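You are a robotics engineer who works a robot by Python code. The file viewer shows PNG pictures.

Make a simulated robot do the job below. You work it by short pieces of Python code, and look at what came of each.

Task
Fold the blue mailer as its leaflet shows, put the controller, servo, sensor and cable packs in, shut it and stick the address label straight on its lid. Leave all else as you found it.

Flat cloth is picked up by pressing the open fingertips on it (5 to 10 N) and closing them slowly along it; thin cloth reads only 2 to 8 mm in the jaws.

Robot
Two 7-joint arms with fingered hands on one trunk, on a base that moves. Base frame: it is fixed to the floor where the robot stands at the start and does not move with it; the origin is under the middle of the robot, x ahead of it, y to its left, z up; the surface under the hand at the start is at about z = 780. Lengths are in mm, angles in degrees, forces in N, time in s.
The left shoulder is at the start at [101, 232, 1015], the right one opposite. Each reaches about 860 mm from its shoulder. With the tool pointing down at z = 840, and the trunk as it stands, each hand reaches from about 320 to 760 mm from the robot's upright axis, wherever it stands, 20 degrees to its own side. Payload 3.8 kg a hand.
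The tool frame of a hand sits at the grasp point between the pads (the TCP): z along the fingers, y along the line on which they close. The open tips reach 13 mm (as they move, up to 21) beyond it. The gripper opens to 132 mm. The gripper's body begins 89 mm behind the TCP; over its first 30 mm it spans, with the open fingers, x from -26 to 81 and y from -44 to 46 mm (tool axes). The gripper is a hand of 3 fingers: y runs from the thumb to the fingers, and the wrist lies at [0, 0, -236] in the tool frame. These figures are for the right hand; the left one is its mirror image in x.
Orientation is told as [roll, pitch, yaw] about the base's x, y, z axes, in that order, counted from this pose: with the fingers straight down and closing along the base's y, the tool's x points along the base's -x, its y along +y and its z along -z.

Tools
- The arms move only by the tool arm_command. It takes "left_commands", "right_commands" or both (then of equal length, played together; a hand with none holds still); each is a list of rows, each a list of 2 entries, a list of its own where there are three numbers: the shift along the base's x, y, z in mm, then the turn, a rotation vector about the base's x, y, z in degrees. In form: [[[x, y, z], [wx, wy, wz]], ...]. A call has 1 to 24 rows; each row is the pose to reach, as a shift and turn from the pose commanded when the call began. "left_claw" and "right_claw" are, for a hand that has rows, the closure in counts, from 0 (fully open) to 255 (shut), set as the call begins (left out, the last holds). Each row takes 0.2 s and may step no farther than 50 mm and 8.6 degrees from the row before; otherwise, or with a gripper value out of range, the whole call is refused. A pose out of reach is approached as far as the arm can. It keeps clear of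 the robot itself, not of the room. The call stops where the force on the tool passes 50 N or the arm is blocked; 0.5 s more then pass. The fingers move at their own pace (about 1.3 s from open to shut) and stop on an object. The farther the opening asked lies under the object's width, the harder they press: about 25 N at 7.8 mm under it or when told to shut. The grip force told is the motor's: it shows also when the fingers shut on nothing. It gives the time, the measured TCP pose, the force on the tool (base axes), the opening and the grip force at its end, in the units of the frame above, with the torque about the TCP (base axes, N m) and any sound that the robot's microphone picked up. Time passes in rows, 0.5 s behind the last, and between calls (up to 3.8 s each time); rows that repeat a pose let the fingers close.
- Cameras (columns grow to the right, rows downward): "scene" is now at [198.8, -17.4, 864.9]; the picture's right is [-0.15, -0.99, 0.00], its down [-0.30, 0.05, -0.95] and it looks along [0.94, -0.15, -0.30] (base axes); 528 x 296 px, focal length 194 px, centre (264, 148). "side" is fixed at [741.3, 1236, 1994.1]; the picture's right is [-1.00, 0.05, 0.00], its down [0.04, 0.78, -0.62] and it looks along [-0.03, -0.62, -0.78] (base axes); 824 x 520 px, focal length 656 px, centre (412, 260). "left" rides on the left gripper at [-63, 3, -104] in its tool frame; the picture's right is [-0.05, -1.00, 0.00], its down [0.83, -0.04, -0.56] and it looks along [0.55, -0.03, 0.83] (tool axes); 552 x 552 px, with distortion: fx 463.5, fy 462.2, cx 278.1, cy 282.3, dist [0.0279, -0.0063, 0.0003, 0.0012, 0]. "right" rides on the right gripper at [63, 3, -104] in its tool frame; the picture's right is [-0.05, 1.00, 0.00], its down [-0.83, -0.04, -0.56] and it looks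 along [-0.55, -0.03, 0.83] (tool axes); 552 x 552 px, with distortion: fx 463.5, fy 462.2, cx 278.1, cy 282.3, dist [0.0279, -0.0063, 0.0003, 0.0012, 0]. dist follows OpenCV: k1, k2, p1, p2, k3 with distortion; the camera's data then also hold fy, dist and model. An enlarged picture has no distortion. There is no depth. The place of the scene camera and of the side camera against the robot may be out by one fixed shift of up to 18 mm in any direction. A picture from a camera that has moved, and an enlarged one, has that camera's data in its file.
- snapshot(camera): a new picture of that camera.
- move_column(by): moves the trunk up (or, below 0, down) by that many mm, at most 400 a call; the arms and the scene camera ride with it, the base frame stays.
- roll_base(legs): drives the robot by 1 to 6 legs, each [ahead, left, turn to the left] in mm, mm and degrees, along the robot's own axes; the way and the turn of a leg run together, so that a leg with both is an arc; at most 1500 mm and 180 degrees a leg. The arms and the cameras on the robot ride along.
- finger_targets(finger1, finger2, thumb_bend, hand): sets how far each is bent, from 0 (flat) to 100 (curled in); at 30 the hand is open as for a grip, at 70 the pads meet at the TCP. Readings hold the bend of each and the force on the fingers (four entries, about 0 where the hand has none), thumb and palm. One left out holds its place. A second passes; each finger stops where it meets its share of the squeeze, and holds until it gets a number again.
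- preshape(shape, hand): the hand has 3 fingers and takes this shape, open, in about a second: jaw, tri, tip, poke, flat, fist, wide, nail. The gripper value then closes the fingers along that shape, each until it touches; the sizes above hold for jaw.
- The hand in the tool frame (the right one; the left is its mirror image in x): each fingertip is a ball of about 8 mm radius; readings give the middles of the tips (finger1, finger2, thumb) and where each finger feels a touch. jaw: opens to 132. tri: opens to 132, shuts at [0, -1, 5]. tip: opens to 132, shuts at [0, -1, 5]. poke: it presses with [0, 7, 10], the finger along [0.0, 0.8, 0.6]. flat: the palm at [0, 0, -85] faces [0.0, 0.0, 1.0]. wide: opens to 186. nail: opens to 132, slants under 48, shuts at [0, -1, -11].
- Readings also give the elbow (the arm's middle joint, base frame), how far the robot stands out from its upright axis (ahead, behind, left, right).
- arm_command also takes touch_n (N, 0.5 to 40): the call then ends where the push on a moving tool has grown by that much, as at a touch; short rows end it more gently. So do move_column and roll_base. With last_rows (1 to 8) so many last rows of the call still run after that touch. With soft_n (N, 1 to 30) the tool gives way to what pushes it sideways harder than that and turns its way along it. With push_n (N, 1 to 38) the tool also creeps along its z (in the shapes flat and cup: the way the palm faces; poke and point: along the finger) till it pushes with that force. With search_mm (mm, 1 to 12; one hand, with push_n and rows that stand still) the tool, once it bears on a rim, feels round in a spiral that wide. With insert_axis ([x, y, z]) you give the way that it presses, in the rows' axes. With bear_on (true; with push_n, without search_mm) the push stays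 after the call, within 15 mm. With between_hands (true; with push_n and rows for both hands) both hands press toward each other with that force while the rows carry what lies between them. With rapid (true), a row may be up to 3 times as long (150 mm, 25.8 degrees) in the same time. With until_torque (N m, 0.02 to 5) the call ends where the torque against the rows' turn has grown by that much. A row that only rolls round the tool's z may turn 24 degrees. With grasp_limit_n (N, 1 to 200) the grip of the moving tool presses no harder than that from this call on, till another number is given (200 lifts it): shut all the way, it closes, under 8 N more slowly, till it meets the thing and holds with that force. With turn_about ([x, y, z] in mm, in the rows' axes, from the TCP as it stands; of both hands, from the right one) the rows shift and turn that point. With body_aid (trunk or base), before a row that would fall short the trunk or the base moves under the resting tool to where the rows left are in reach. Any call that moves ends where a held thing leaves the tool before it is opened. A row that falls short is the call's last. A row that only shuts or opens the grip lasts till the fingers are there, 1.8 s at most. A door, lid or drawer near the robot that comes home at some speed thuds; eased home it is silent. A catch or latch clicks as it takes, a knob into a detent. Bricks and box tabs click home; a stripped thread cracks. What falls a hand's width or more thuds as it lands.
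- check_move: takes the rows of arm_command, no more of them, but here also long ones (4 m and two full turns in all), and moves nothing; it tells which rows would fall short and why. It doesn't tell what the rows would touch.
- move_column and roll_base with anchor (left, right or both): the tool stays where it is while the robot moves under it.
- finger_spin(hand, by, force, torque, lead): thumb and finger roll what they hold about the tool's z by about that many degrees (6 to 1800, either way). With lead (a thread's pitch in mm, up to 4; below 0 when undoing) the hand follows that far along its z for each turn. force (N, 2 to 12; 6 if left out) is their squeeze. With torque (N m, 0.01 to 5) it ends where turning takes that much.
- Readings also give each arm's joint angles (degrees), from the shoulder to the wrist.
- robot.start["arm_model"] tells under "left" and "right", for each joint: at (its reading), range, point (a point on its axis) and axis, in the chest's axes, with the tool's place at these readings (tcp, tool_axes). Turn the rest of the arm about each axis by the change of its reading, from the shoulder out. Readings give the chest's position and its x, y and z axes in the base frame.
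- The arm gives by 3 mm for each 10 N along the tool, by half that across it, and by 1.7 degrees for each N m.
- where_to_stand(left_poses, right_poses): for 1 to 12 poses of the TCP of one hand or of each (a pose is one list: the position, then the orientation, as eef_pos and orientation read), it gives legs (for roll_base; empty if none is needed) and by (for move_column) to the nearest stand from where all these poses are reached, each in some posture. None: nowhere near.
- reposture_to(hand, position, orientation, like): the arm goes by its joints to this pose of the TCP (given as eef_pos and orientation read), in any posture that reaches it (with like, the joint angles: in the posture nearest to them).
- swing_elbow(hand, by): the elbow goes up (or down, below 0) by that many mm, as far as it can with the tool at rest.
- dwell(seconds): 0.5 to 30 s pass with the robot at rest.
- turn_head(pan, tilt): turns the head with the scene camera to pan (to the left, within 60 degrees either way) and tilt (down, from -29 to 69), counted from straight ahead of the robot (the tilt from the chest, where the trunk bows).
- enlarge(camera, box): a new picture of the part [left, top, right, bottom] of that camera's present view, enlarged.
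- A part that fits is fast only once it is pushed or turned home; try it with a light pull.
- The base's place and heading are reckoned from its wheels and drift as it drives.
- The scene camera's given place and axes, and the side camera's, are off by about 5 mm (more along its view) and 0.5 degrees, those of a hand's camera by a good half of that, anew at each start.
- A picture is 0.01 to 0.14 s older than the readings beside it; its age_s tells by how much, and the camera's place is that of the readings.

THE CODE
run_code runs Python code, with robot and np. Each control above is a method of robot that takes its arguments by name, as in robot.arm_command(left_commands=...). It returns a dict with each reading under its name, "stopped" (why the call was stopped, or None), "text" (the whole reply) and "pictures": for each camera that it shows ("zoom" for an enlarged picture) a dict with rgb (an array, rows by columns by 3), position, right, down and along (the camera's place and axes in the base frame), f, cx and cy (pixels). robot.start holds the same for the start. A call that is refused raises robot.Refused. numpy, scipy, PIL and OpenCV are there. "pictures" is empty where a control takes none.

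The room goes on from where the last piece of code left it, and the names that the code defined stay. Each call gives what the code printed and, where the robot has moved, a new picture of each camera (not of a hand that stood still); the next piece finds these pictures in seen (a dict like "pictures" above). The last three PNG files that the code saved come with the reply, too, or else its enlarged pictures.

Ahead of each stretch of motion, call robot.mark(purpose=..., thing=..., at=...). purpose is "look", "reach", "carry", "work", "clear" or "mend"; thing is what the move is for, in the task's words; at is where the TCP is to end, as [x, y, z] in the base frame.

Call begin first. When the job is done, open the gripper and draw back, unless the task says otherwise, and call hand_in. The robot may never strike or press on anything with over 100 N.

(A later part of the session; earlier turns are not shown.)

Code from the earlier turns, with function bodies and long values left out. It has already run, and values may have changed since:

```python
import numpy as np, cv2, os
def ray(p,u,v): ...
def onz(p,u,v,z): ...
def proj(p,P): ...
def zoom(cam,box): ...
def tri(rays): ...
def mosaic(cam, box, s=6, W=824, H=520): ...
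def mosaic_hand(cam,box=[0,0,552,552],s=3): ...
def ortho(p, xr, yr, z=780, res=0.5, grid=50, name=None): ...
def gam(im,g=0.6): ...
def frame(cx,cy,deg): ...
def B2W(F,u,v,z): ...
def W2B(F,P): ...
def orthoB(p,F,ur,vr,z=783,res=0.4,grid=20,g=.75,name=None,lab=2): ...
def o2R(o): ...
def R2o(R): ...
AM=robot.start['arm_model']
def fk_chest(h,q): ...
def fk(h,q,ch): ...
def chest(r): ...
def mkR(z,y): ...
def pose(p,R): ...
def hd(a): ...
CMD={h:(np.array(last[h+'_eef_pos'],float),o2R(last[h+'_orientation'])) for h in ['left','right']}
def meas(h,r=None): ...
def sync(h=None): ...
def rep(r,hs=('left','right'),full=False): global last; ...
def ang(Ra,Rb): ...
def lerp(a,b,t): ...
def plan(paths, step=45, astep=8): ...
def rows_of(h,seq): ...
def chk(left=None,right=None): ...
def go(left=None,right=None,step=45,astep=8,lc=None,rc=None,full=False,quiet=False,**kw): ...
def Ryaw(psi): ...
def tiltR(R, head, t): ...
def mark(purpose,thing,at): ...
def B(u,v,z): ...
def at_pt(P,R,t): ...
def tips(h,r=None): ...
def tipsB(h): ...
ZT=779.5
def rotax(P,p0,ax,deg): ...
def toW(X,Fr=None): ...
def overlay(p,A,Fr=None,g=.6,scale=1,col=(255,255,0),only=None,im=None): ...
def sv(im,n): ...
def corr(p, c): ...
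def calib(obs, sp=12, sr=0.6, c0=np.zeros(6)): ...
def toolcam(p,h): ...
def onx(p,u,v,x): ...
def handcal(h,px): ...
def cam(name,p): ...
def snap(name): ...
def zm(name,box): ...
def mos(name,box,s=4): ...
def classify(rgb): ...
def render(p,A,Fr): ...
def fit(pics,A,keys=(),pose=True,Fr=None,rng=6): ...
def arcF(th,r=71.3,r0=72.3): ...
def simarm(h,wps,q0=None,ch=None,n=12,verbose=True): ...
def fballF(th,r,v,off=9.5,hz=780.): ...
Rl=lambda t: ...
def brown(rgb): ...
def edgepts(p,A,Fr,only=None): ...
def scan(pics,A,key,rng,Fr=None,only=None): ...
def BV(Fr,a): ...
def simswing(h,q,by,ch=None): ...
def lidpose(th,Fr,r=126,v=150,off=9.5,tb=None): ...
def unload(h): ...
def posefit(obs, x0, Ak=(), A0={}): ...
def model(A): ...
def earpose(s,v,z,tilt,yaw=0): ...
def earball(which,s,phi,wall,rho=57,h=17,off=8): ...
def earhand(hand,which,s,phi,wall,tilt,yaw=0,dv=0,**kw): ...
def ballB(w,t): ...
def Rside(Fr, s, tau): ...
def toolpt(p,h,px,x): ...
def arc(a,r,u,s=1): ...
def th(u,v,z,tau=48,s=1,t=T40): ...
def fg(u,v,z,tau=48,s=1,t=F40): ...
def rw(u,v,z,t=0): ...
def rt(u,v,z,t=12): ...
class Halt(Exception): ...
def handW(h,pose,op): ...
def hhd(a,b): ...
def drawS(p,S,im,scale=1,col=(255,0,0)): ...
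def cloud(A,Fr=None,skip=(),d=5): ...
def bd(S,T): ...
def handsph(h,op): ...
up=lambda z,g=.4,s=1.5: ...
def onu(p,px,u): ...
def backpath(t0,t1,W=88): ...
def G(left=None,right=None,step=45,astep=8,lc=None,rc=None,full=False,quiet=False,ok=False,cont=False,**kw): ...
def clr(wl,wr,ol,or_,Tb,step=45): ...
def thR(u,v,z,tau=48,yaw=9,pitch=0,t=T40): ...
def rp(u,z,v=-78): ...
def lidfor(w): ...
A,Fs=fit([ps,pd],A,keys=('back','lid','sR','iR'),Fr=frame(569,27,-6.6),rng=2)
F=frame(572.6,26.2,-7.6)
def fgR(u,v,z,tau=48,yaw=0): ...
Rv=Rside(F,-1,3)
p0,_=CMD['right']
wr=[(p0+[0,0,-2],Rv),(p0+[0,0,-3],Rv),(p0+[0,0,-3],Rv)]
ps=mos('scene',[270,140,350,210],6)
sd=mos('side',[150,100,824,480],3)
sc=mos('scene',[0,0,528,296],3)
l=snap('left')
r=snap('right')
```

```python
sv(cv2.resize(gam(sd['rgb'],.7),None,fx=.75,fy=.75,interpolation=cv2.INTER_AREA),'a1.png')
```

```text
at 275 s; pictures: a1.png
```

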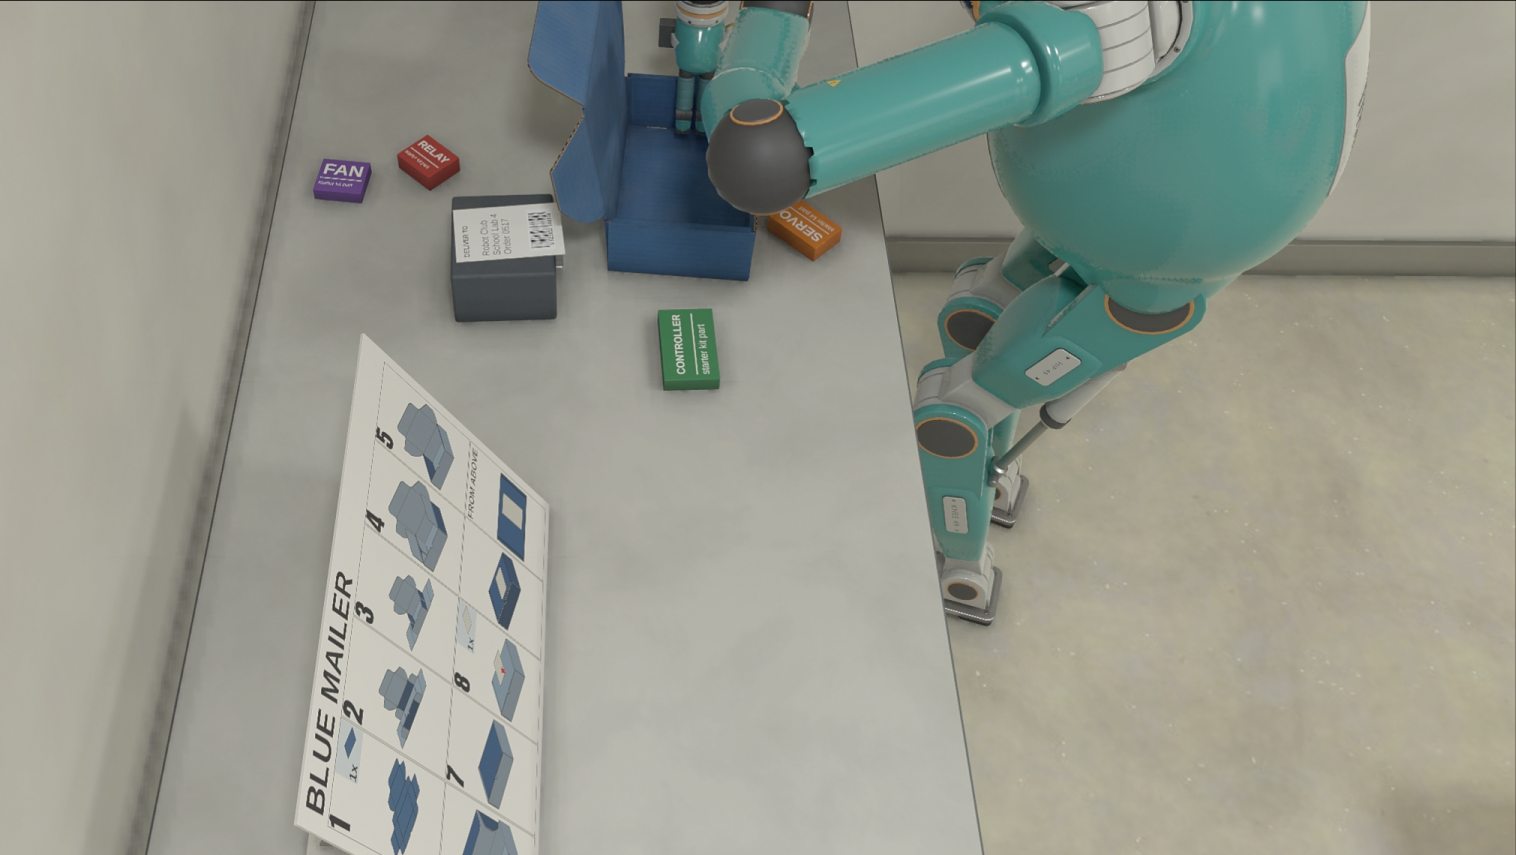

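```python
s0=snap('side'); sv(up(s0,.7,1.6),'s0.png')
zs={}
zs['ctl_side']=zm('side',[425,225,495,295])
zs['ctl_scene']=zm('scene',[72,130,152,210])
zs['srv_scene']=zm('scene',[120,200,216,296])
zs['srv_side']=zm('side',[475,170,535,230])
for k,z in zs.items(): print(k,z['rgb'].shape,z['f'])
def sq(z,n=640): 
    return cv2.resize(gam(z['rgb'],.6),(n,int(n*z['rgb'].shape[0]/z['rgb'].shape[1])),interpolation=cv2.INTER_CUBIC)
sv(np.vstack([np.hstack([sq(zs['ctl_side']),sq(zs['ctl_scene'])]),np.hstack([sq(zs['srv_side']),sq(zs['srv_scene'])])]),'s1.png')
```

```text
ctl_side (520, 824, 3) 4871.9
ctl_scene (296, 528, 3) 716.3
srv_scene (296, 528, 3) 596.9
srv_side (520, 824, 3) 5683.9
Traceback (most recent call last):
  File "code150", line 10, in <module>
    sv(np.vstack([np.hstack([sq(zs['ctl_side']),sq(zs['ctl_scene'])]),np.hstack([sq(zs['srv_side']),sq(zs['srv_scene'])])]),'s1.png')
                  ~~~~~~~~~^^^^^^^^^^^^^^^^^^^^^^^^^^^^^^^^^^^^^^^^^^
ValueError: all the input array dimensions except for the concatenation axis must match exactly, but along dimension 0, the array at index 0 has size 403 and the array at index 1 has size 358
at 275 s; pictures: s0.png
```

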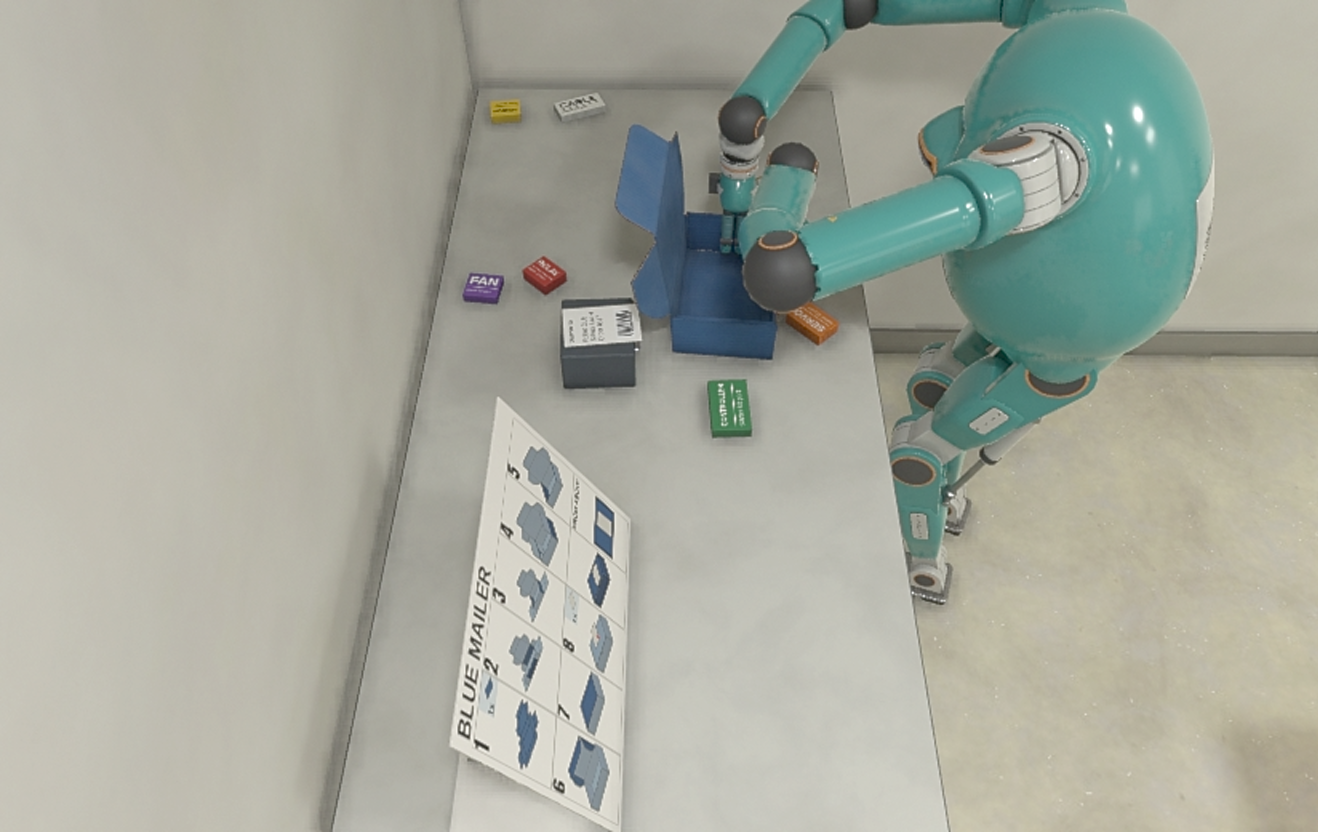

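```python
zs['far_side']=zm('side',[290,30,400,100])
zs['far_scene']=zm('scene',[395,90,495,146])
sv(np.vstack([gam(zs['ctl_side']['rgb'],.6),gam(zs['far_side']['rgb'],.6)]),'s1.png')
sv(np.vstack([up(zs['ctl_scene'],.6,2),up(zs['srv_scene'],.6,2)]),'s2.png')
sv(up(zs['far_scene'],.6,2),'s3.png')
```

```text
at 275 s; pictures: s1.png, s2.png, s3.png
```

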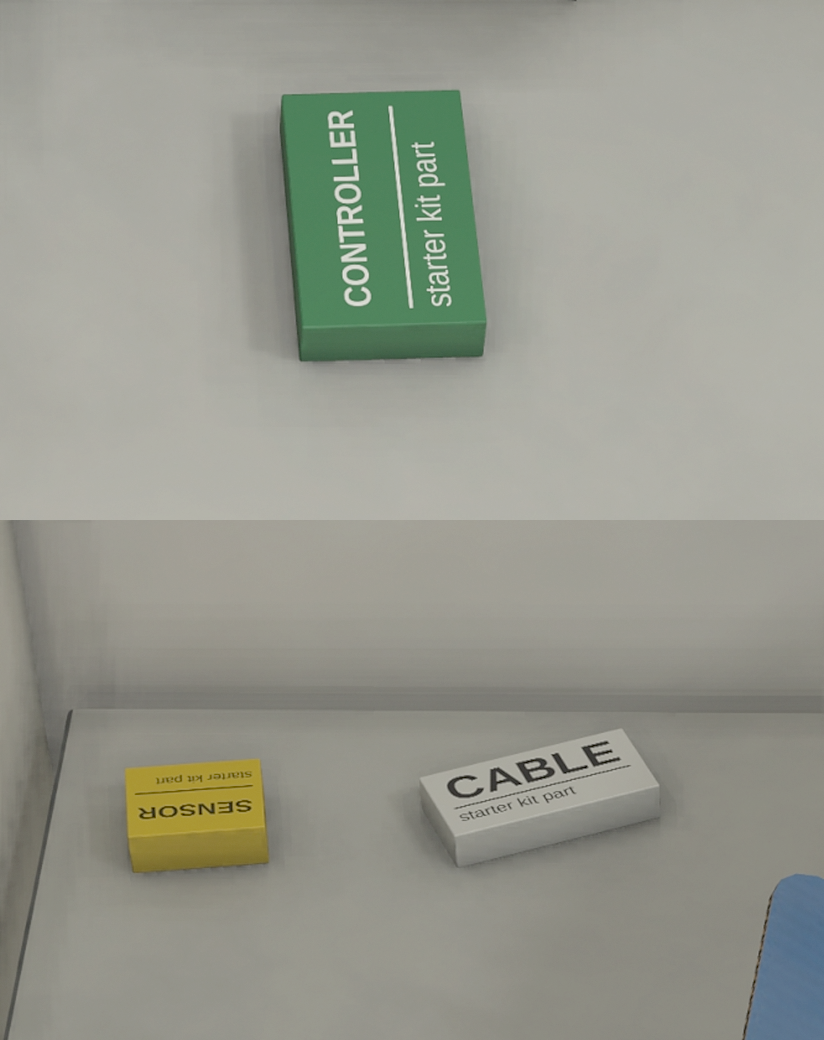

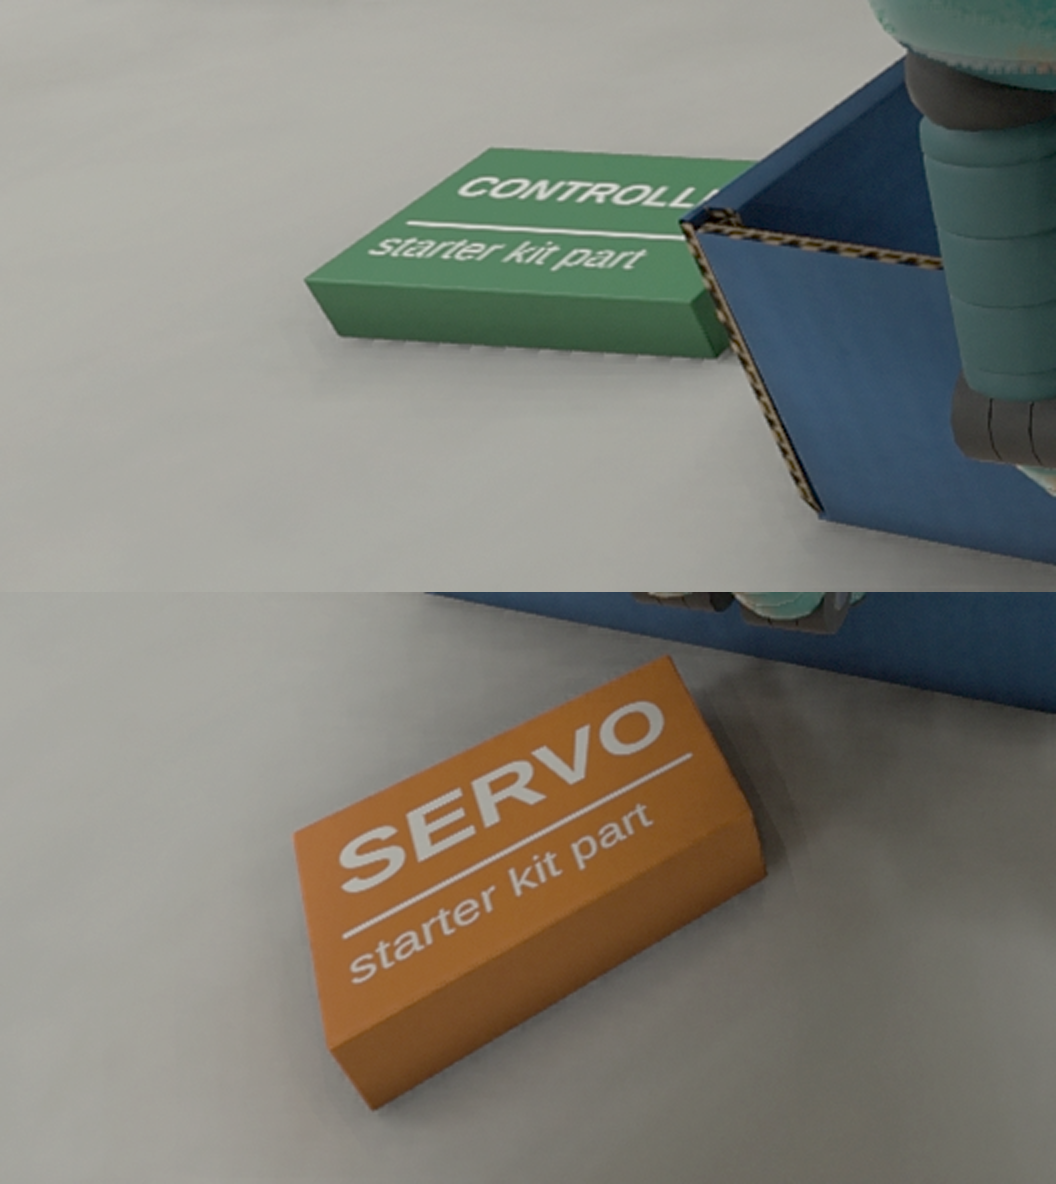

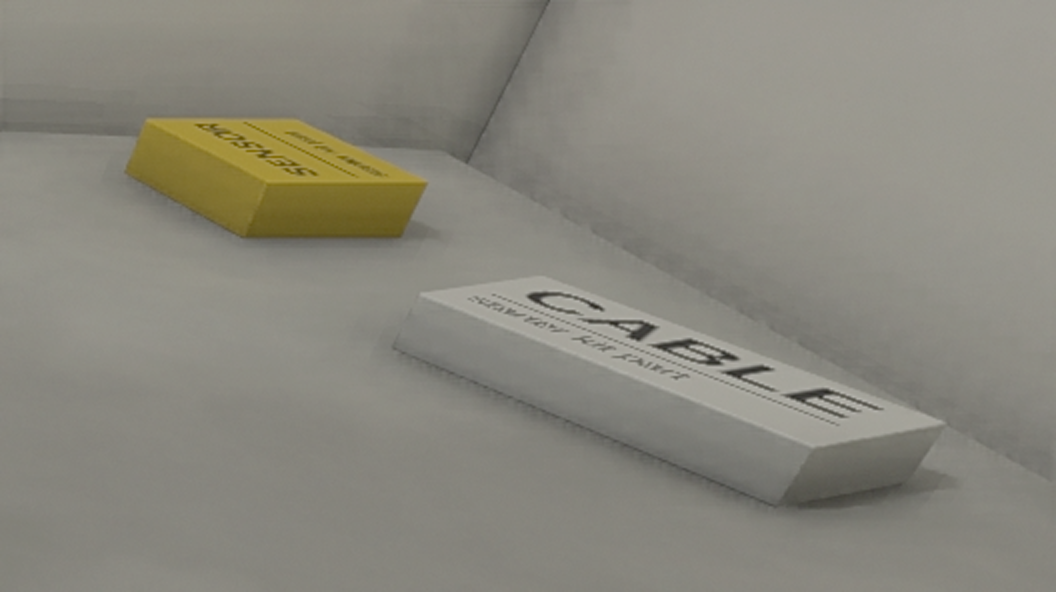

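```python
def pk(p,top,bot,s=1,oy=0):
    # top: 4 pixel corners; bot: {index:pixel}
    hs=[]
    for i,b in bot.items():
        Bp=onz(p,b[0]/s,(b[1]-oy)/s,ZT); o,d=ray(p,top[i][0]/s,(top[i][1]-oy)/s)
        t=((Bp-o)[:2]@d[:2])/(d[:2]@d[:2]); hs.append((o+t*d)[2]-ZT)
    h=np.mean(hs); C=np.array([onz(p,a/s,(b-oy)/s,ZT+h) for a,b in top])
    e=[C[(i+1)%len(C)]-C[i] for i in range(len(C))]
    print('h',np.round(hs,1),'c',C.mean(0).round(1),'len',[round(np.linalg.norm(x),1) for x in e],'ang',[round(np.degrees(np.arctan2(x[1],x[0])),1) for x in e]); print(C.round(1).tolist()); return C
print('ctl side');c1=pk(zs['ctl_side'],[(282,95),(459,90),(487,321),(303,326)],{2:(483,356),3:(301,360)})
print('ctl scene');c2=pk(zs['ctl_scene'],[(491,148),(304,279),(690,302)],{1:(338,336),2:(717,357)},2)
print('srv');c3=pk(zs['srv_scene'],[(293,835),(670,655),(753,814),(330,1046)],{2:(767,873),3:(372,1109)},2,592)
print('sensor side');c4=pk(zs['far_side'],[(125,768),(260,759),(266,827),(129,837)],{2:(268,862),3:(133,871)},1,520)
print('cable side');c5=pk(zs['far_side'],[(419,777),(623,728),(660,785),(454,838)],{2:(659,816),3:(456,866)},1,520)
print('sensor scene');c6=pk(zs['far_scene'],[(147,119),(297,119),(428,183),(267,182)],{0:(125,172),2:(403,236),3:(244,236)},2)
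print('cable scene');c7=pk(zs['far_scene'],[(418,295),(540,276),(947,423),(813,448)],{0:(393,348),2:(908,482),3:(778,505)},2)
print('table corner',onz(zs['far_side'],72,710-520,ZT),onz(zs['far_side'],820,713-520,ZT),onz(zs['far_side'],8,1035-520,ZT))
print(onz(zs['far_scene'],448/2,152/2,ZT),onz(zs['far_scene'],1050/2,482/2,ZT))
```

```text
ctl side
h [17.9 17.4] c [588.2 252.7 797.1] len [np.float64(57.2), np.float64(94.1), np.float64(57.2), np.float64(94.0)] ang [np.float64(179.8), np.float64(89.7), np.float64(-0.4), np.float64(-90.3)]
[[616.6, 205.6, 797.1], [559.4, 205.8, 797.1], [559.9, 300.0, 797.1], [617.1, 299.5, 797.1]]
ctl scene
h [17.3 16.9] c [573.9 275.5 796.6] len [np.float64(57.7), np.float64(96.9), np.float64(113.0)] ang [np.float64(-180.0), np.float64(-90.3), np.float64(59.1)]
[[612.5, 307.8, 796.6], [554.8, 307.8, 796.6], [554.4, 210.9, 796.6]]
srv
h [19.1 20.8] c [438.5  89.  799.5] len [np.float64(70.5), np.float64(46.5), np.float64(70.2), np.float64(45.4)] ang [np.float64(-48.9), np.float64(-138.6), np.float64(130.2), np.float64(41.8)]
[[432.5, 130.8, 799.5], [478.9, 77.7, 799.5], [444.0, 46.9, 799.5], [398.6, 100.6, 799.5]]
sensor side
h [16.8 16.3] c [ 950.2 -487.6  796.1] len [np.float64(55.3), np.float64(46.7), np.float64(55.3), np.float64(47.2)] ang [np.float64(-175.8), np.float64(95.1), np.float64(4.7), np.float64(-84.9)]
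[[979.8, -508.9, 796.1], [924.7, -513.0, 796.1], [920.5, -466.5, 796.1], [975.6, -461.9, 796.1]]
cable side
h [14.9 13.5] c [ 809.9 -496.3  793.7] len [np.float64(89.5), np.float64(42.8), np.float64(90.1), np.float64(44.5)] ang [np.float64(-159.9), np.float64(110.3), np.float64(21.3), np.float64(-70.5)]
[[859.4, -501.4, 793.7], [775.4, -532.2, 793.7], [760.5, -492.1, 793.7], [844.5, -459.4, 793.7]]
sensor scene
h [17.3 16.3 16.6] c [ 951.8 -484.3  796.2] len [np.float64(47.0), np.float64(56.7), np.float64(46.1), np.float64(55.9)] ang [np.float64(-85.2), np.float64(-176.6), np.float64(93.8), np.float64(4.3)]
[[977.9, -459.0, 796.2], [981.8, -505.8, 796.2], [925.2, -509.2, 796.2], [922.2, -463.2, 796.2]]
cable scene
h [14.9 15.2 14.5] c [ 810.  -492.7  794.4] len [np.float64(43.3), np.float64(89.1), np.float64(43.6), np.float64(88.9)] ang [np.float64(-68.4), np.float64(-158.9), np.float64(111.3), np.float64(20.9)]
[[843.6, -456.6, 794.4], [859.5, -496.9, 794.4], [776.4, -529.0, 794.4], [760.6, -488.4, 794.4]]
table corner [1007.64686732 -574.70846032  779.5       ] [ 692.68524325 -560.53052063  779.5       ] [1019.4708602 -357.9126351  779.5      ]
[1004.38892607 -572.20682085  779.5       ] [ 778.25633589 -561.00488282  779.5       ]
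at 275 s; pictures: none, as the robot has not moved
```

```python
Tb=cloud(A,F)
pl,Rl=meas('left');pr,Rr=meas('right')
CTL=np.array([588,255,ZT+15.]);SRV=np.array([441,88,ZT+16.])
wl=[(pl,Rl),(pl+[0,0,65],Rl),((540,190,895),Ryaw(88)),(CTL+[0,0,60],Ryaw(90)),(CTL,Ryaw(90))]
wr=[(pr,Rr),(pr+[0,0,100],Ryaw(-7.6)),((490,-30,900),Ryaw(-30)),(SRV+[0,0,85],Ryaw(-49)),(SRV,Ryaw(-49))]
clr(wl,wr,78,62,Tb); chk(wl,wr)
simarm('left',wl+[(CTL+[0,0,100],Ryaw(100)),(B(15,36,895),Ryaw(172.4)),(B(15,36,797),Ryaw(172.4))])
simarm('right',wr+[(SRV+[0,0,100],Ryaw(-49)),(B(15,-38,895),Ryaw(-7.6)),(B(15,-38,797),Ryaw(-7.6))])
print(AM['left']['range'],AM['right']['range'])
for u in(0,10,15,20):
  print(u,[round(bd(handW('left',(B(u,v,797),Ryaw(172.4)),67),Tb),1) for v in(30,34,38)],[round(bd(handW('right',(B(u,v,798),Ryaw(-7.6)),54),Tb),1) for v in(-34,-38,-42)])
def pose6(p,R): return [float(x) for x in p]+[float(x) for x in R2o(R)]
for t in(0,10,15,20,25):
    Rs=tiltR(Ryaw(184.5),184.5,t)
    for nm,Rq in(('camup',Rs),('camdown',tiltR(Ryaw(4.5),184.5,t))):
        r=robot.where_to_stand(right_poses=[pose6((951,-486,795),Rq)]); print(t,nm,r.get('legs'),r.get('by'))
```

```text
[(62, 33, 1), (61, 35, 21), (59, 37, 21), (58, 46, 36), (67, 41, 33), (78, 30, 28), (94, 24, 27), (115, 35, 29), (107, 39, 24), (103, 57, 17), (98, 62, 23), (96, 32, 6), (96, 2, 1)]
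chk: every row is in reach
left err 0.0 0.0 q [  81.   69.  -79.  132. -104.   77.  102.] elbow [ 554.  338. 1139.] wrist [ 499.   53. 1065.]
left err 0.0 0.0 q [ 88.  73. -74. 135. -94.  81. 101.] elbow [ 551.  344. 1176.] wrist [ 499.   53. 1130.]
left err 0.0 0.0 q [ 80. 102. -75. 136. -89.  71.  77.] elbow [ 455.  460. 1228.] wrist [ 540.  190. 1131.]
left err 0.0 0.0 q [ 73. 105. -80. 124. -90.  62.  62.] elbow [ 437.  473. 1230.] wrist [ 588.  255. 1091.]
left err 0.0 0.0 q [ 68.  99. -84. 121. -97.  56.  65.] elbow [ 459.  463. 1202.] wrist [ 588.  255. 1031.]
left err 0.0 0.0 q [ 77. 109. -77. 126. -85.  67.  70.] elbow [ 424.  478. 1244.] wrist [ 588.  255. 1131.]
left err 0.0 0.0 q [ 88.  75. -74. 118. -90.  81. 169.] elbow [ 548.  352. 1180.] wrist [ 592.   60. 1131.]
left err 0.0 0.0 q [  79.   69.  -79.  113. -101.   72.  170.] elbow [ 552.  340. 1131.] wrist [ 592.   60. 1033.]
right err 0.0 0.0 q [ 95.  19. -84.  77.  84. -75. -29.] elbow [ 359. -323. 1100.] wrist [ 552. -106. 1031.]
right err 0.0 0.0 q [104.  22. -79.  81.  90. -85. -26.] elbow [ 365. -324. 1160.] wrist [ 553.  -93. 1131.]
right err 0.0 0.0 q [106.  19. -79.  93.  90. -85.  12.] elbow [ 372. -303. 1164.] wrist [ 490.  -30. 1136.]
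right err 0.0 0.0 q [109.   1. -80.  87.  88. -84.  44.] elbow [ 383. -203. 1150.] wrist [ 441.   88. 1117.]
right err 0.0 0.0 q [102.  -3. -88.  83.  82. -77.  42.] elbow [ 377. -195. 1103.] wrist [ 441.   88. 1032.]
right err 0.0 0.0 q [110.   1. -78.  88.  89. -85.  44.] elbow [ 384. -204. 1159.] wrist [ 441.   88. 1132.]
right err 0.0 0.0 q [108.   6. -78.  63.  91. -85. -29.] elbow [ 383. -235. 1156.] wrist [ 582.  -13. 1131.]
right err 0.0 0.0 q [100.   1. -84.  56.  86. -77. -31.] elbow [ 377. -221. 1100.] wrist [ 582.  -13. 1033.]
[[-66.0, 170.0], [-23.0, 147.0], [-147.0, 147.0], [2.0, 144.0], [-164.0, 164.0], [-115.0, 115.0], [-172.0, 172.0]] [[-66.0, 170.0], [-23.0, 147.0], [-147.0, 147.0], [2.0, 144.0], [-164.0, 164.0], [-115.0, 115.0], [-172.0, 172.0]]
0 [np.float64(2.1), np.float64(2.1), np.float64(2.0)] [np.float64(3.1), np.float64(3.1), np.float64(1.5)]
10 [np.float64(2.1), np.float64(2.0), np.float64(2.0)] [np.float64(3.1), np.float64(3.1), np.float64(1.5)]
15 [np.float64(2.0), np.float64(2.0), np.float64(2.0)] [np.float64(3.0), np.float64(3.0), np.float64(1.5)]
20 [np.float64(2.0), np.float64(2.0), np.float64(2.0)] [np.float64(3.1), np.float64(3.0), np.float64(1.5)]
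0 camup [[150.0, -75.0, 0.0], [0.0, 0.0, 60.0]] -100.0
0 camdown [[150.0, -75.0, 0.0], [0.0, 0.0, 60.0]] -100.0
10 camup [[150.0, -75.0, 0.0], [0.0, 0.0, 60.0]] -100.0
10 camdown [[150.0, -75.0, 0.0], [0.0, 0.0, 60.0]] -100.0
15 camup [[150.0, -75.0, 0.0], [0.0, 0.0, 60.0]] -100.0
15 camdown [[150.0, -75.0, 0.0], [0.0, 0.0, 60.0]] -100.0
20 camup [[150.0, -75.0, 0.0], [0.0, 0.0, 60.0]] -100.0
20 camdown [[150.0, -75.0, 0.0], [0.0, 0.0, 60.0]] -100.0
25 camup [[150.0, -75.0, 0.0], [0.0, 0.0, 60.0]] -100.0
25 camdown [[150.0, -75.0, 0.0], [0.0, 0.0, 60.0]] -100.0
at 275 s; pictures: scene, side
```

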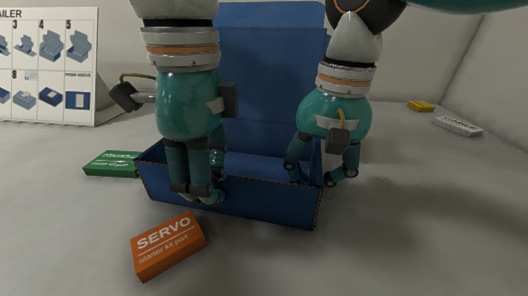

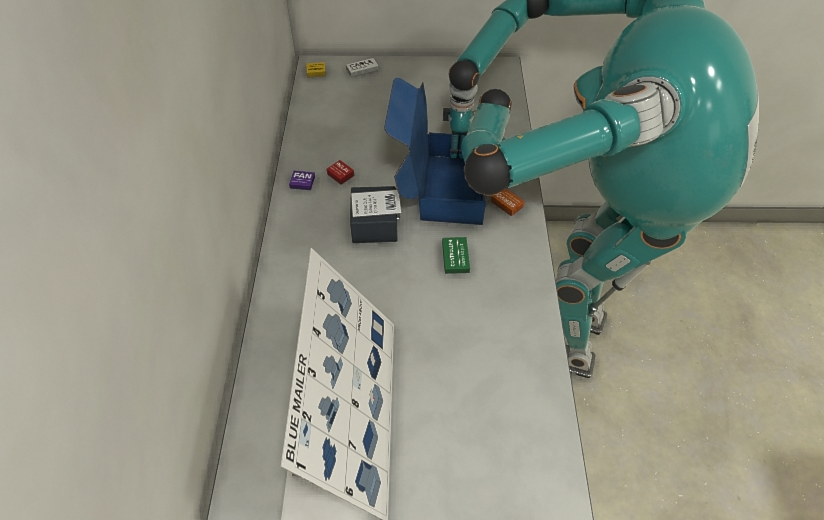

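```python
claw=lambda op:int(round(139+(60-op)*1.95))
sync()
mark('clear','blue mailer',pl+[0,0,65])
G(left=[(pl,Rl),(pl+[0,0,65],Rl)],right=[(pr+[0,0,1],Rr),(pr+[0,0,100],Ryaw(-7.6))],lc=claw(78),rc=claw(62),step=40,grasp_limit_n=12)
mark('reach','controller pack and servo pack',CTL+[0,0,60])
G(left=wl[2:4],right=wr[2:4],full=True)
```

```text
left joints allow a turn about the tool's z of: [270.0, -70.0] | right joints allow a turn about the tool's z of: [190.0, -140.0] | stops so far: 1, the hardest at 53 N
L p [496.6, 50.9, 887.8] o [0.0, 0.3, 85.4] F [0.1, -0.1, -0.4] M [0.0, -0.01, -0.03] open 65.8 ff [0.0, 0.0, 0.1, 0.1, 0.1, 0.0] d [-3.  -0.8 -5.4]
R p [553.2, -92.7, 896.9] o [0.0, 0.0, -7.5] F [0.1, 0.3, 1.0] M [0.01, -0.01, -0.02] open 59.5 ff [0.0, 0.0, 0.0, 0.0, 0.1, 0.1] d [-0.3  0.5  1.9]
left joints allow a turn about the tool's z of: [230.0, -110.0] | right joints allow a turn about the tool's z of: [130.0, -210.0] | stops so far: 1, the hardest at 53 N
L p [586.5, 255.9, 851.6] o [0.1, -0.1, 90.1] F [0.5, 0.3, -0.3] M [0.0, 0.02, 0.0] open 78.0 ff [0.0, 0.1, 0.0, 0.1, 0.0, 0.0] d [-1.5  0.9 -2.9]
   tips [[-11.4, 45.7, 6.4], [12.5, 46.8, 5.2], [0.2, -48.0, 3.7]] bend [47.0, 46.0, 47.0] q [68.8, 105.6, -75.8, 124.6, -89.9, 62.0, 61.9] elbow [439.4, 472.5, 1229.1]
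R p [443.0, 88.1, 879.9] o [-0.1, -0.2, -48.7] F [0.2, 0.0, 0.3] M [0.01, -0.03, 0.01] open 61.7 ff [0.1, 0.0, 0.0, 0.0, 0.1, 0.0] d [ 2.   0.1 -0.6]
   tips [[12.0, 38.4, 4.8], [-12.2, 38.6, 6.3], [-0.2, -40.1, 4.6]] bend [51.0, 51.0, 51.0] q [108.4, 0.3, -79.1, 87.0, 87.4, -84.6, 43.1] elbow [382.8, -201.3, 1146.2]
at 279 s; pictures: scene, right, left, side
```

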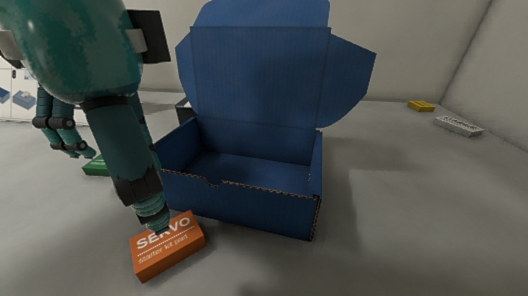

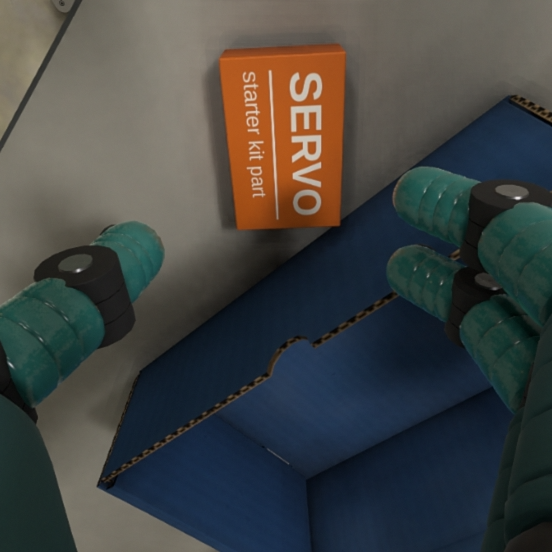

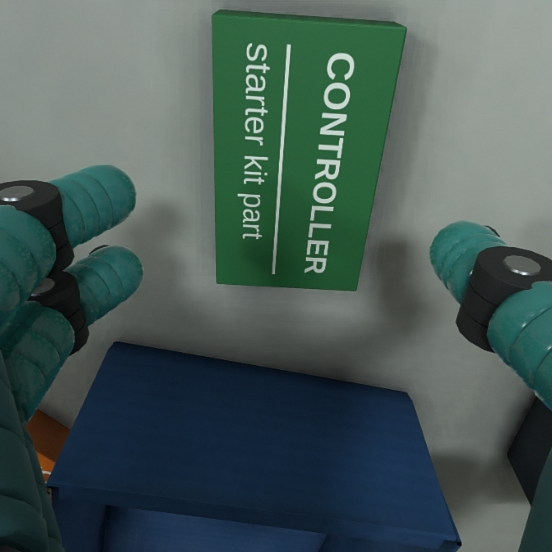

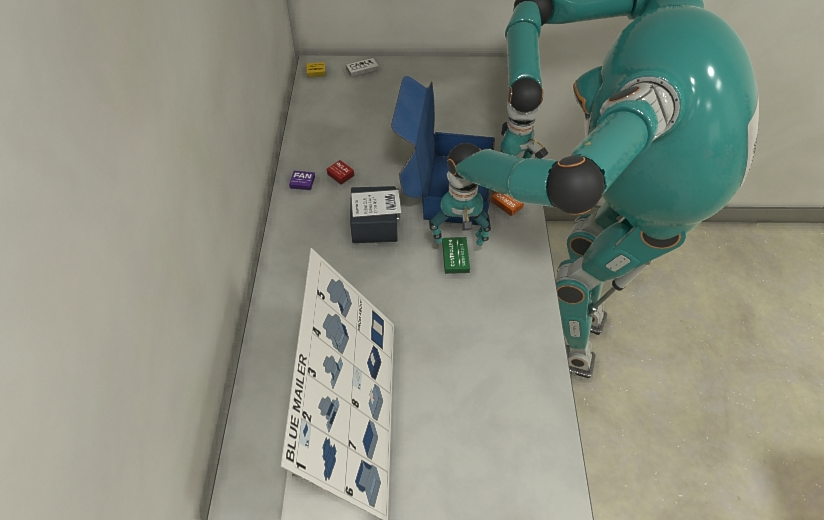

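```python
l=snap('left');r=snap('right');sc=snap('scene');sd=zm('side',[350,60,560,260])
def rectz(p,px,z):
    C=np.array([onz(p,a,b,z) for a,b in px]); e=[C[(i+1)%4]-C[i] for i in range(4)]
    print('c',C.mean(0).round(1),'len',[float(round(np.linalg.norm(x),1)) for x in e],'ang',[float(round(np.degrees(np.arctan2(x[1],x[0])),1)) for x in e]); return C
rectz(l,[(212,14),(407,26),(357,291),(216,284)],ZT+17.5)
rectz(r,[(219,58),(346,52),(340,226),(236,229)],ZT+20)
print('box corners top',onz(r,512,97,ZT+77),onz(r,98,486,ZT+77),'bot',onz(l,113,342,ZT),onz(l,410,393,ZT))
print([W2B(x).round(1) for x in (onz(r,512,97,ZT+77),onz(r,98,486,ZT+77),onz(l,113,342,ZT),onz(l,410,393,ZT))])
sv(np.hstack([overlay(l,A,F,scale=1.3),overlay(r,A,F,scale=1.3)]),'a.png')
sv(overlay(sd,A,F,scale=1.3),'b.png')
sv(overlay(zm('scene',[130,0,400,250]),A,F,scale=2.5),'c.png')
```

```text
c [590.4 257.  797. ] len [58.5, 97.5, 59.1, 97.3] ang [-0.3, -90.5, 179.4, 89.2]
c [443.9  91.3 799.5] len [45.7, 69.7, 46.3, 69.3] ang [40.7, -49.1, -139.8, 130.4]
box corners top [469.29385978 152.71318302 856.5       ] [463.03667822 -73.89004884 856.5       ] bot [505.57440044 158.82628753 779.5       ] [662.00646981 130.12568232 779.5       ]
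Traceback (most recent call last):
  File "code155", line 8, in <module>
    print([W2B(x).round(1) for x in (onz(r,512,97,ZT+77),onz(r,98,486,ZT+77),onz(l,113,342,ZT),onz(l,410,393,ZT))])
           ~~~^^^
TypeError: W2B() missing 1 required positional argument: 'P'
at 279 s; pictures: 1263_zoom.png
```

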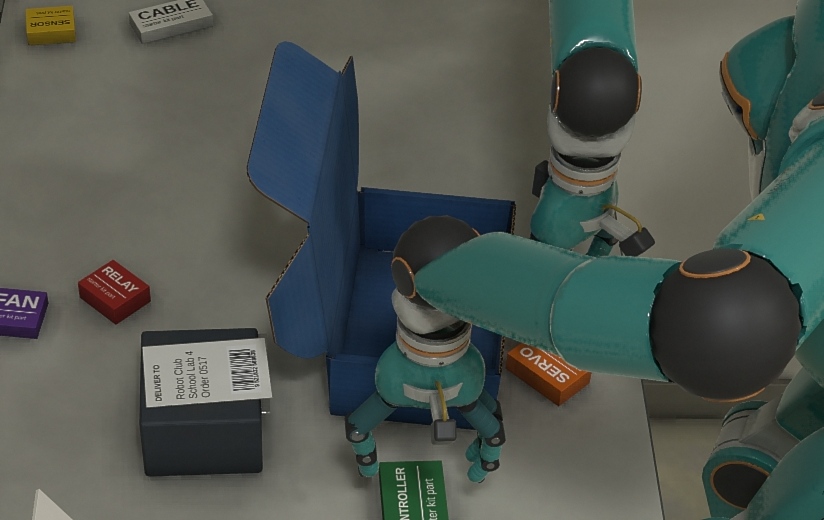

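```python
A,F=fit([l,r],A,[],Fr=F)
zc=zm('scene',[130,0,400,250])
A2,Fs=fit([sd,zc],A,['back','lid','tuck','wL','wR'],Fr=F)
sv(np.hstack([overlay(l,A,F,scale=1.3),overlay(r,A,F,scale=1.3)]),'a.png')
sv(overlay(sd,A2,Fs,scale=1.3),'b.png')
sv(overlay(zc,A2,Fs,scale=2.5),'c.png')
```

```text
F [562.8  37.1] -5.85 {}
F [557.2  27.3] -10.35 {'back': np.float64(84.1), 'lid': np.float64(-3.8), 'tuck': np.float64(-35.8), 'wL': np.float64(-23.4), 'wR': np.float64(1.9)}
at 279 s; pictures: a.png, b.png, c.png
```

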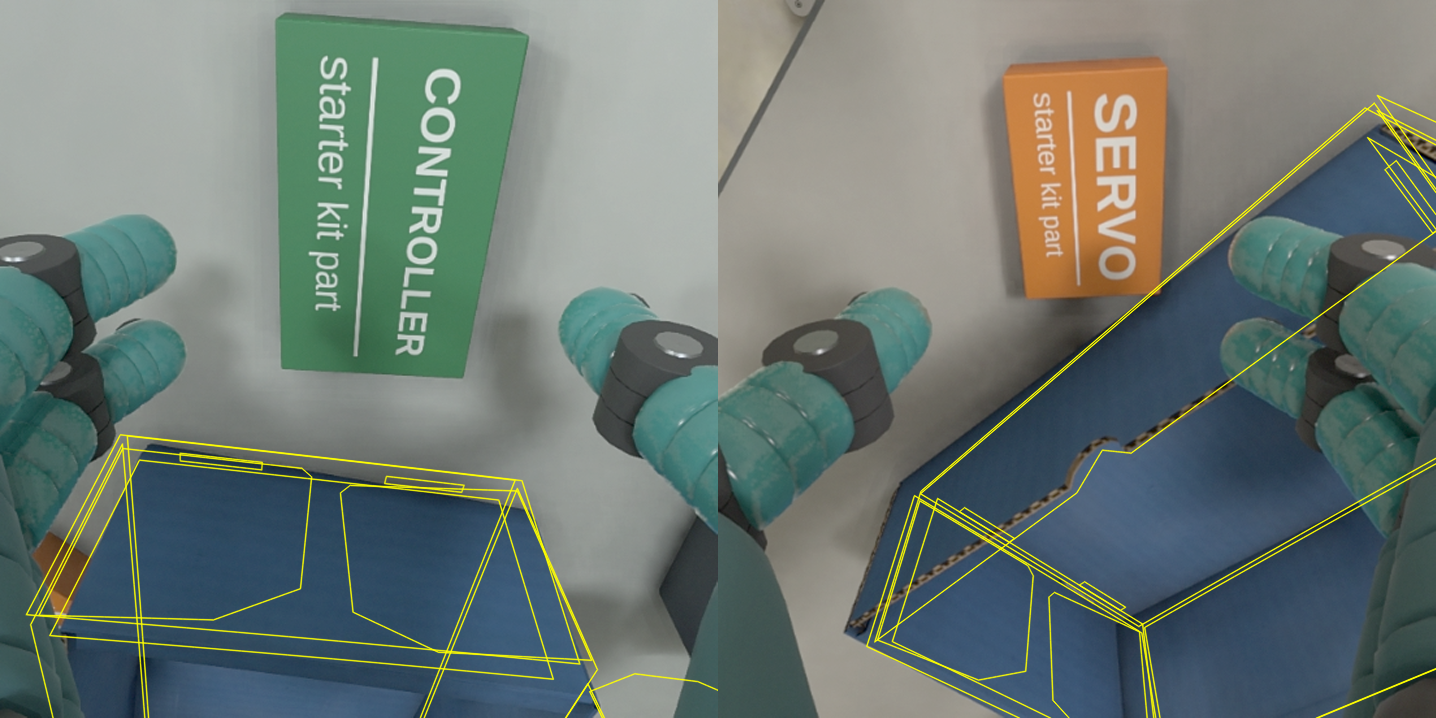

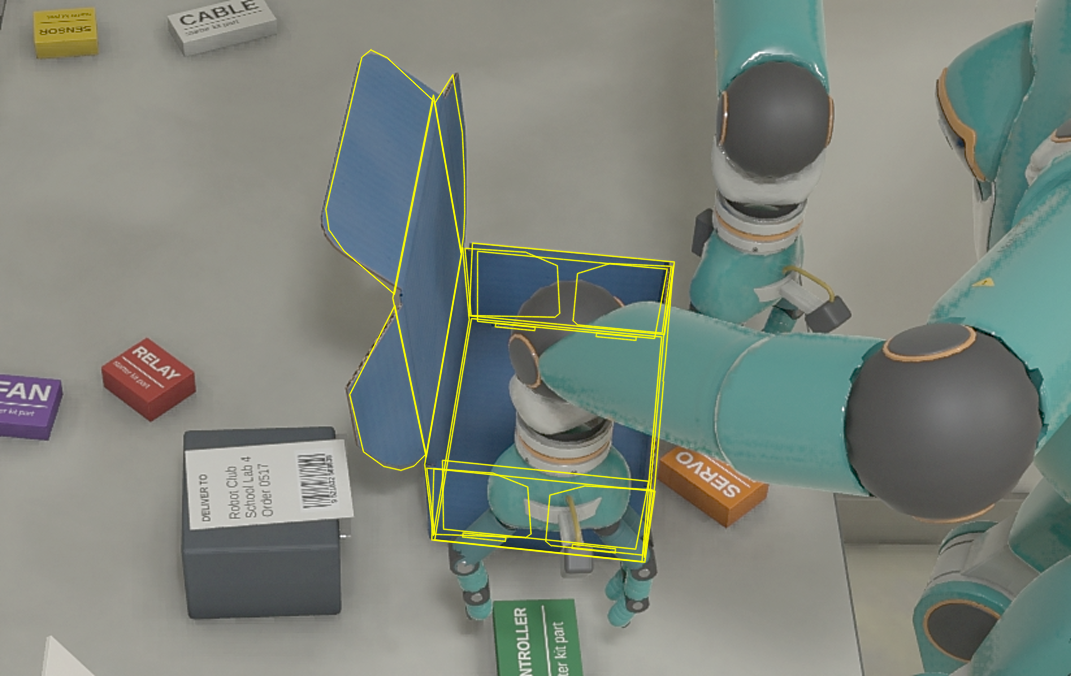

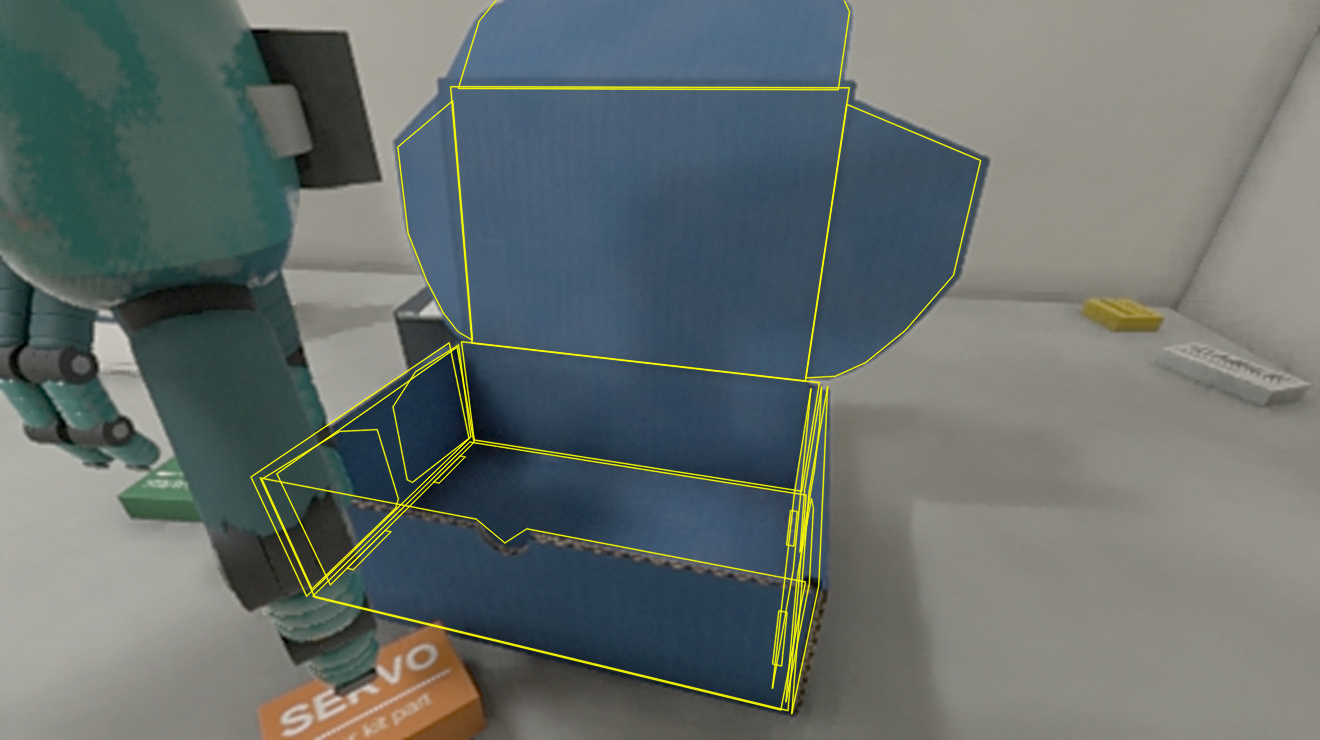

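```python
A=A2; F=frame(562,27,-10.4); Tb=cloud(A,F)
CTL=np.array([590.0,256.5,ZT+16.]); SRV=np.array([443.9,91.3,ZT+17.])+13*hd(131)-2.5*hd(41)
dl=meas('left')[0]-CMD['left'][0]; dr=meas('right')[0]-CMD['right'][0]
print([round(Tb.query(handW('right',(SRV+[0,0,z],Ryaw(-49.3)),58)[:,:3])[0].__sub__(handW('right',(SRV,Ryaw(-49.3)),58)[:,3]+1.5).min(),1) for z in(0,20,40,60,80)])
mark('reach','controller pack and servo pack',CTL)
G(left=[(CTL-dl+[0,0,35],Ryaw(89.5)),(CTL-dl,Ryaw(89.5))],right=[(SRV-dr+[0,0,60],Ryaw(-49.5)),(SRV-dr,Ryaw(-49.5))],rc=claw(58),step=[25,22],full=True)
print(CTL,SRV)
```

```text
[np.float64(3.7), np.float64(4.1), np.float64(8.7), np.float64(14.2), np.float64(23.3)]
left joints allow a turn about the tool's z of: [230.0, -100.0] | right joints allow a turn about the tool's z of: [130.0, -210.0] | stops so far: 1, the hardest at 53 N
L p [589.0, 260.0, 793.7] o [0.2, -0.2, 89.7] F [0.7, -0.4, 2.1] M [0.0, 0.06, 0.01] open 77.7 ff [1.5, 0.7, 0.0, 0.0, 0.0, 0.0] d [-2.5  4.4 -4.7]
   tips [[-11.4, 45.7, 6.4], [12.5, 46.8, 5.2], [0.2, -48.0, 3.7]] bend [47.0, 46.0, 47.0] q [66.2, 99.8, -81.5, 120.4, -96.6, 55.8, 63.6] elbow [456.7, 466.4, 1202.9]
R p [428.3, 100.8, 795.9] o [-0.1, -0.3, -49.2] F [-0.1, 0.0, 0.1] M [0.0, 0.0, 0.03] open 57.1 ff [0.0, 0.0, 0.1, 0.0, 0.0, 0.1] d [-3.2  1.4 -1.2]
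   tips [[11.5, 36.6, 4.7], [-11.7, 36.2, 5.3], [0.4, -38.3, 4.6]] bend [53.0, 53.0, 53.0] q [102.4, -5.0, -87.9, 82.6, 81.6, -77.4, 44.5] elbow [378.6, -183.4, 1101.8]
[590.  256.5 795.5] [433.48445867  99.47107697 796.5       ]
at 280 s; pictures: scene, right, left, side
```

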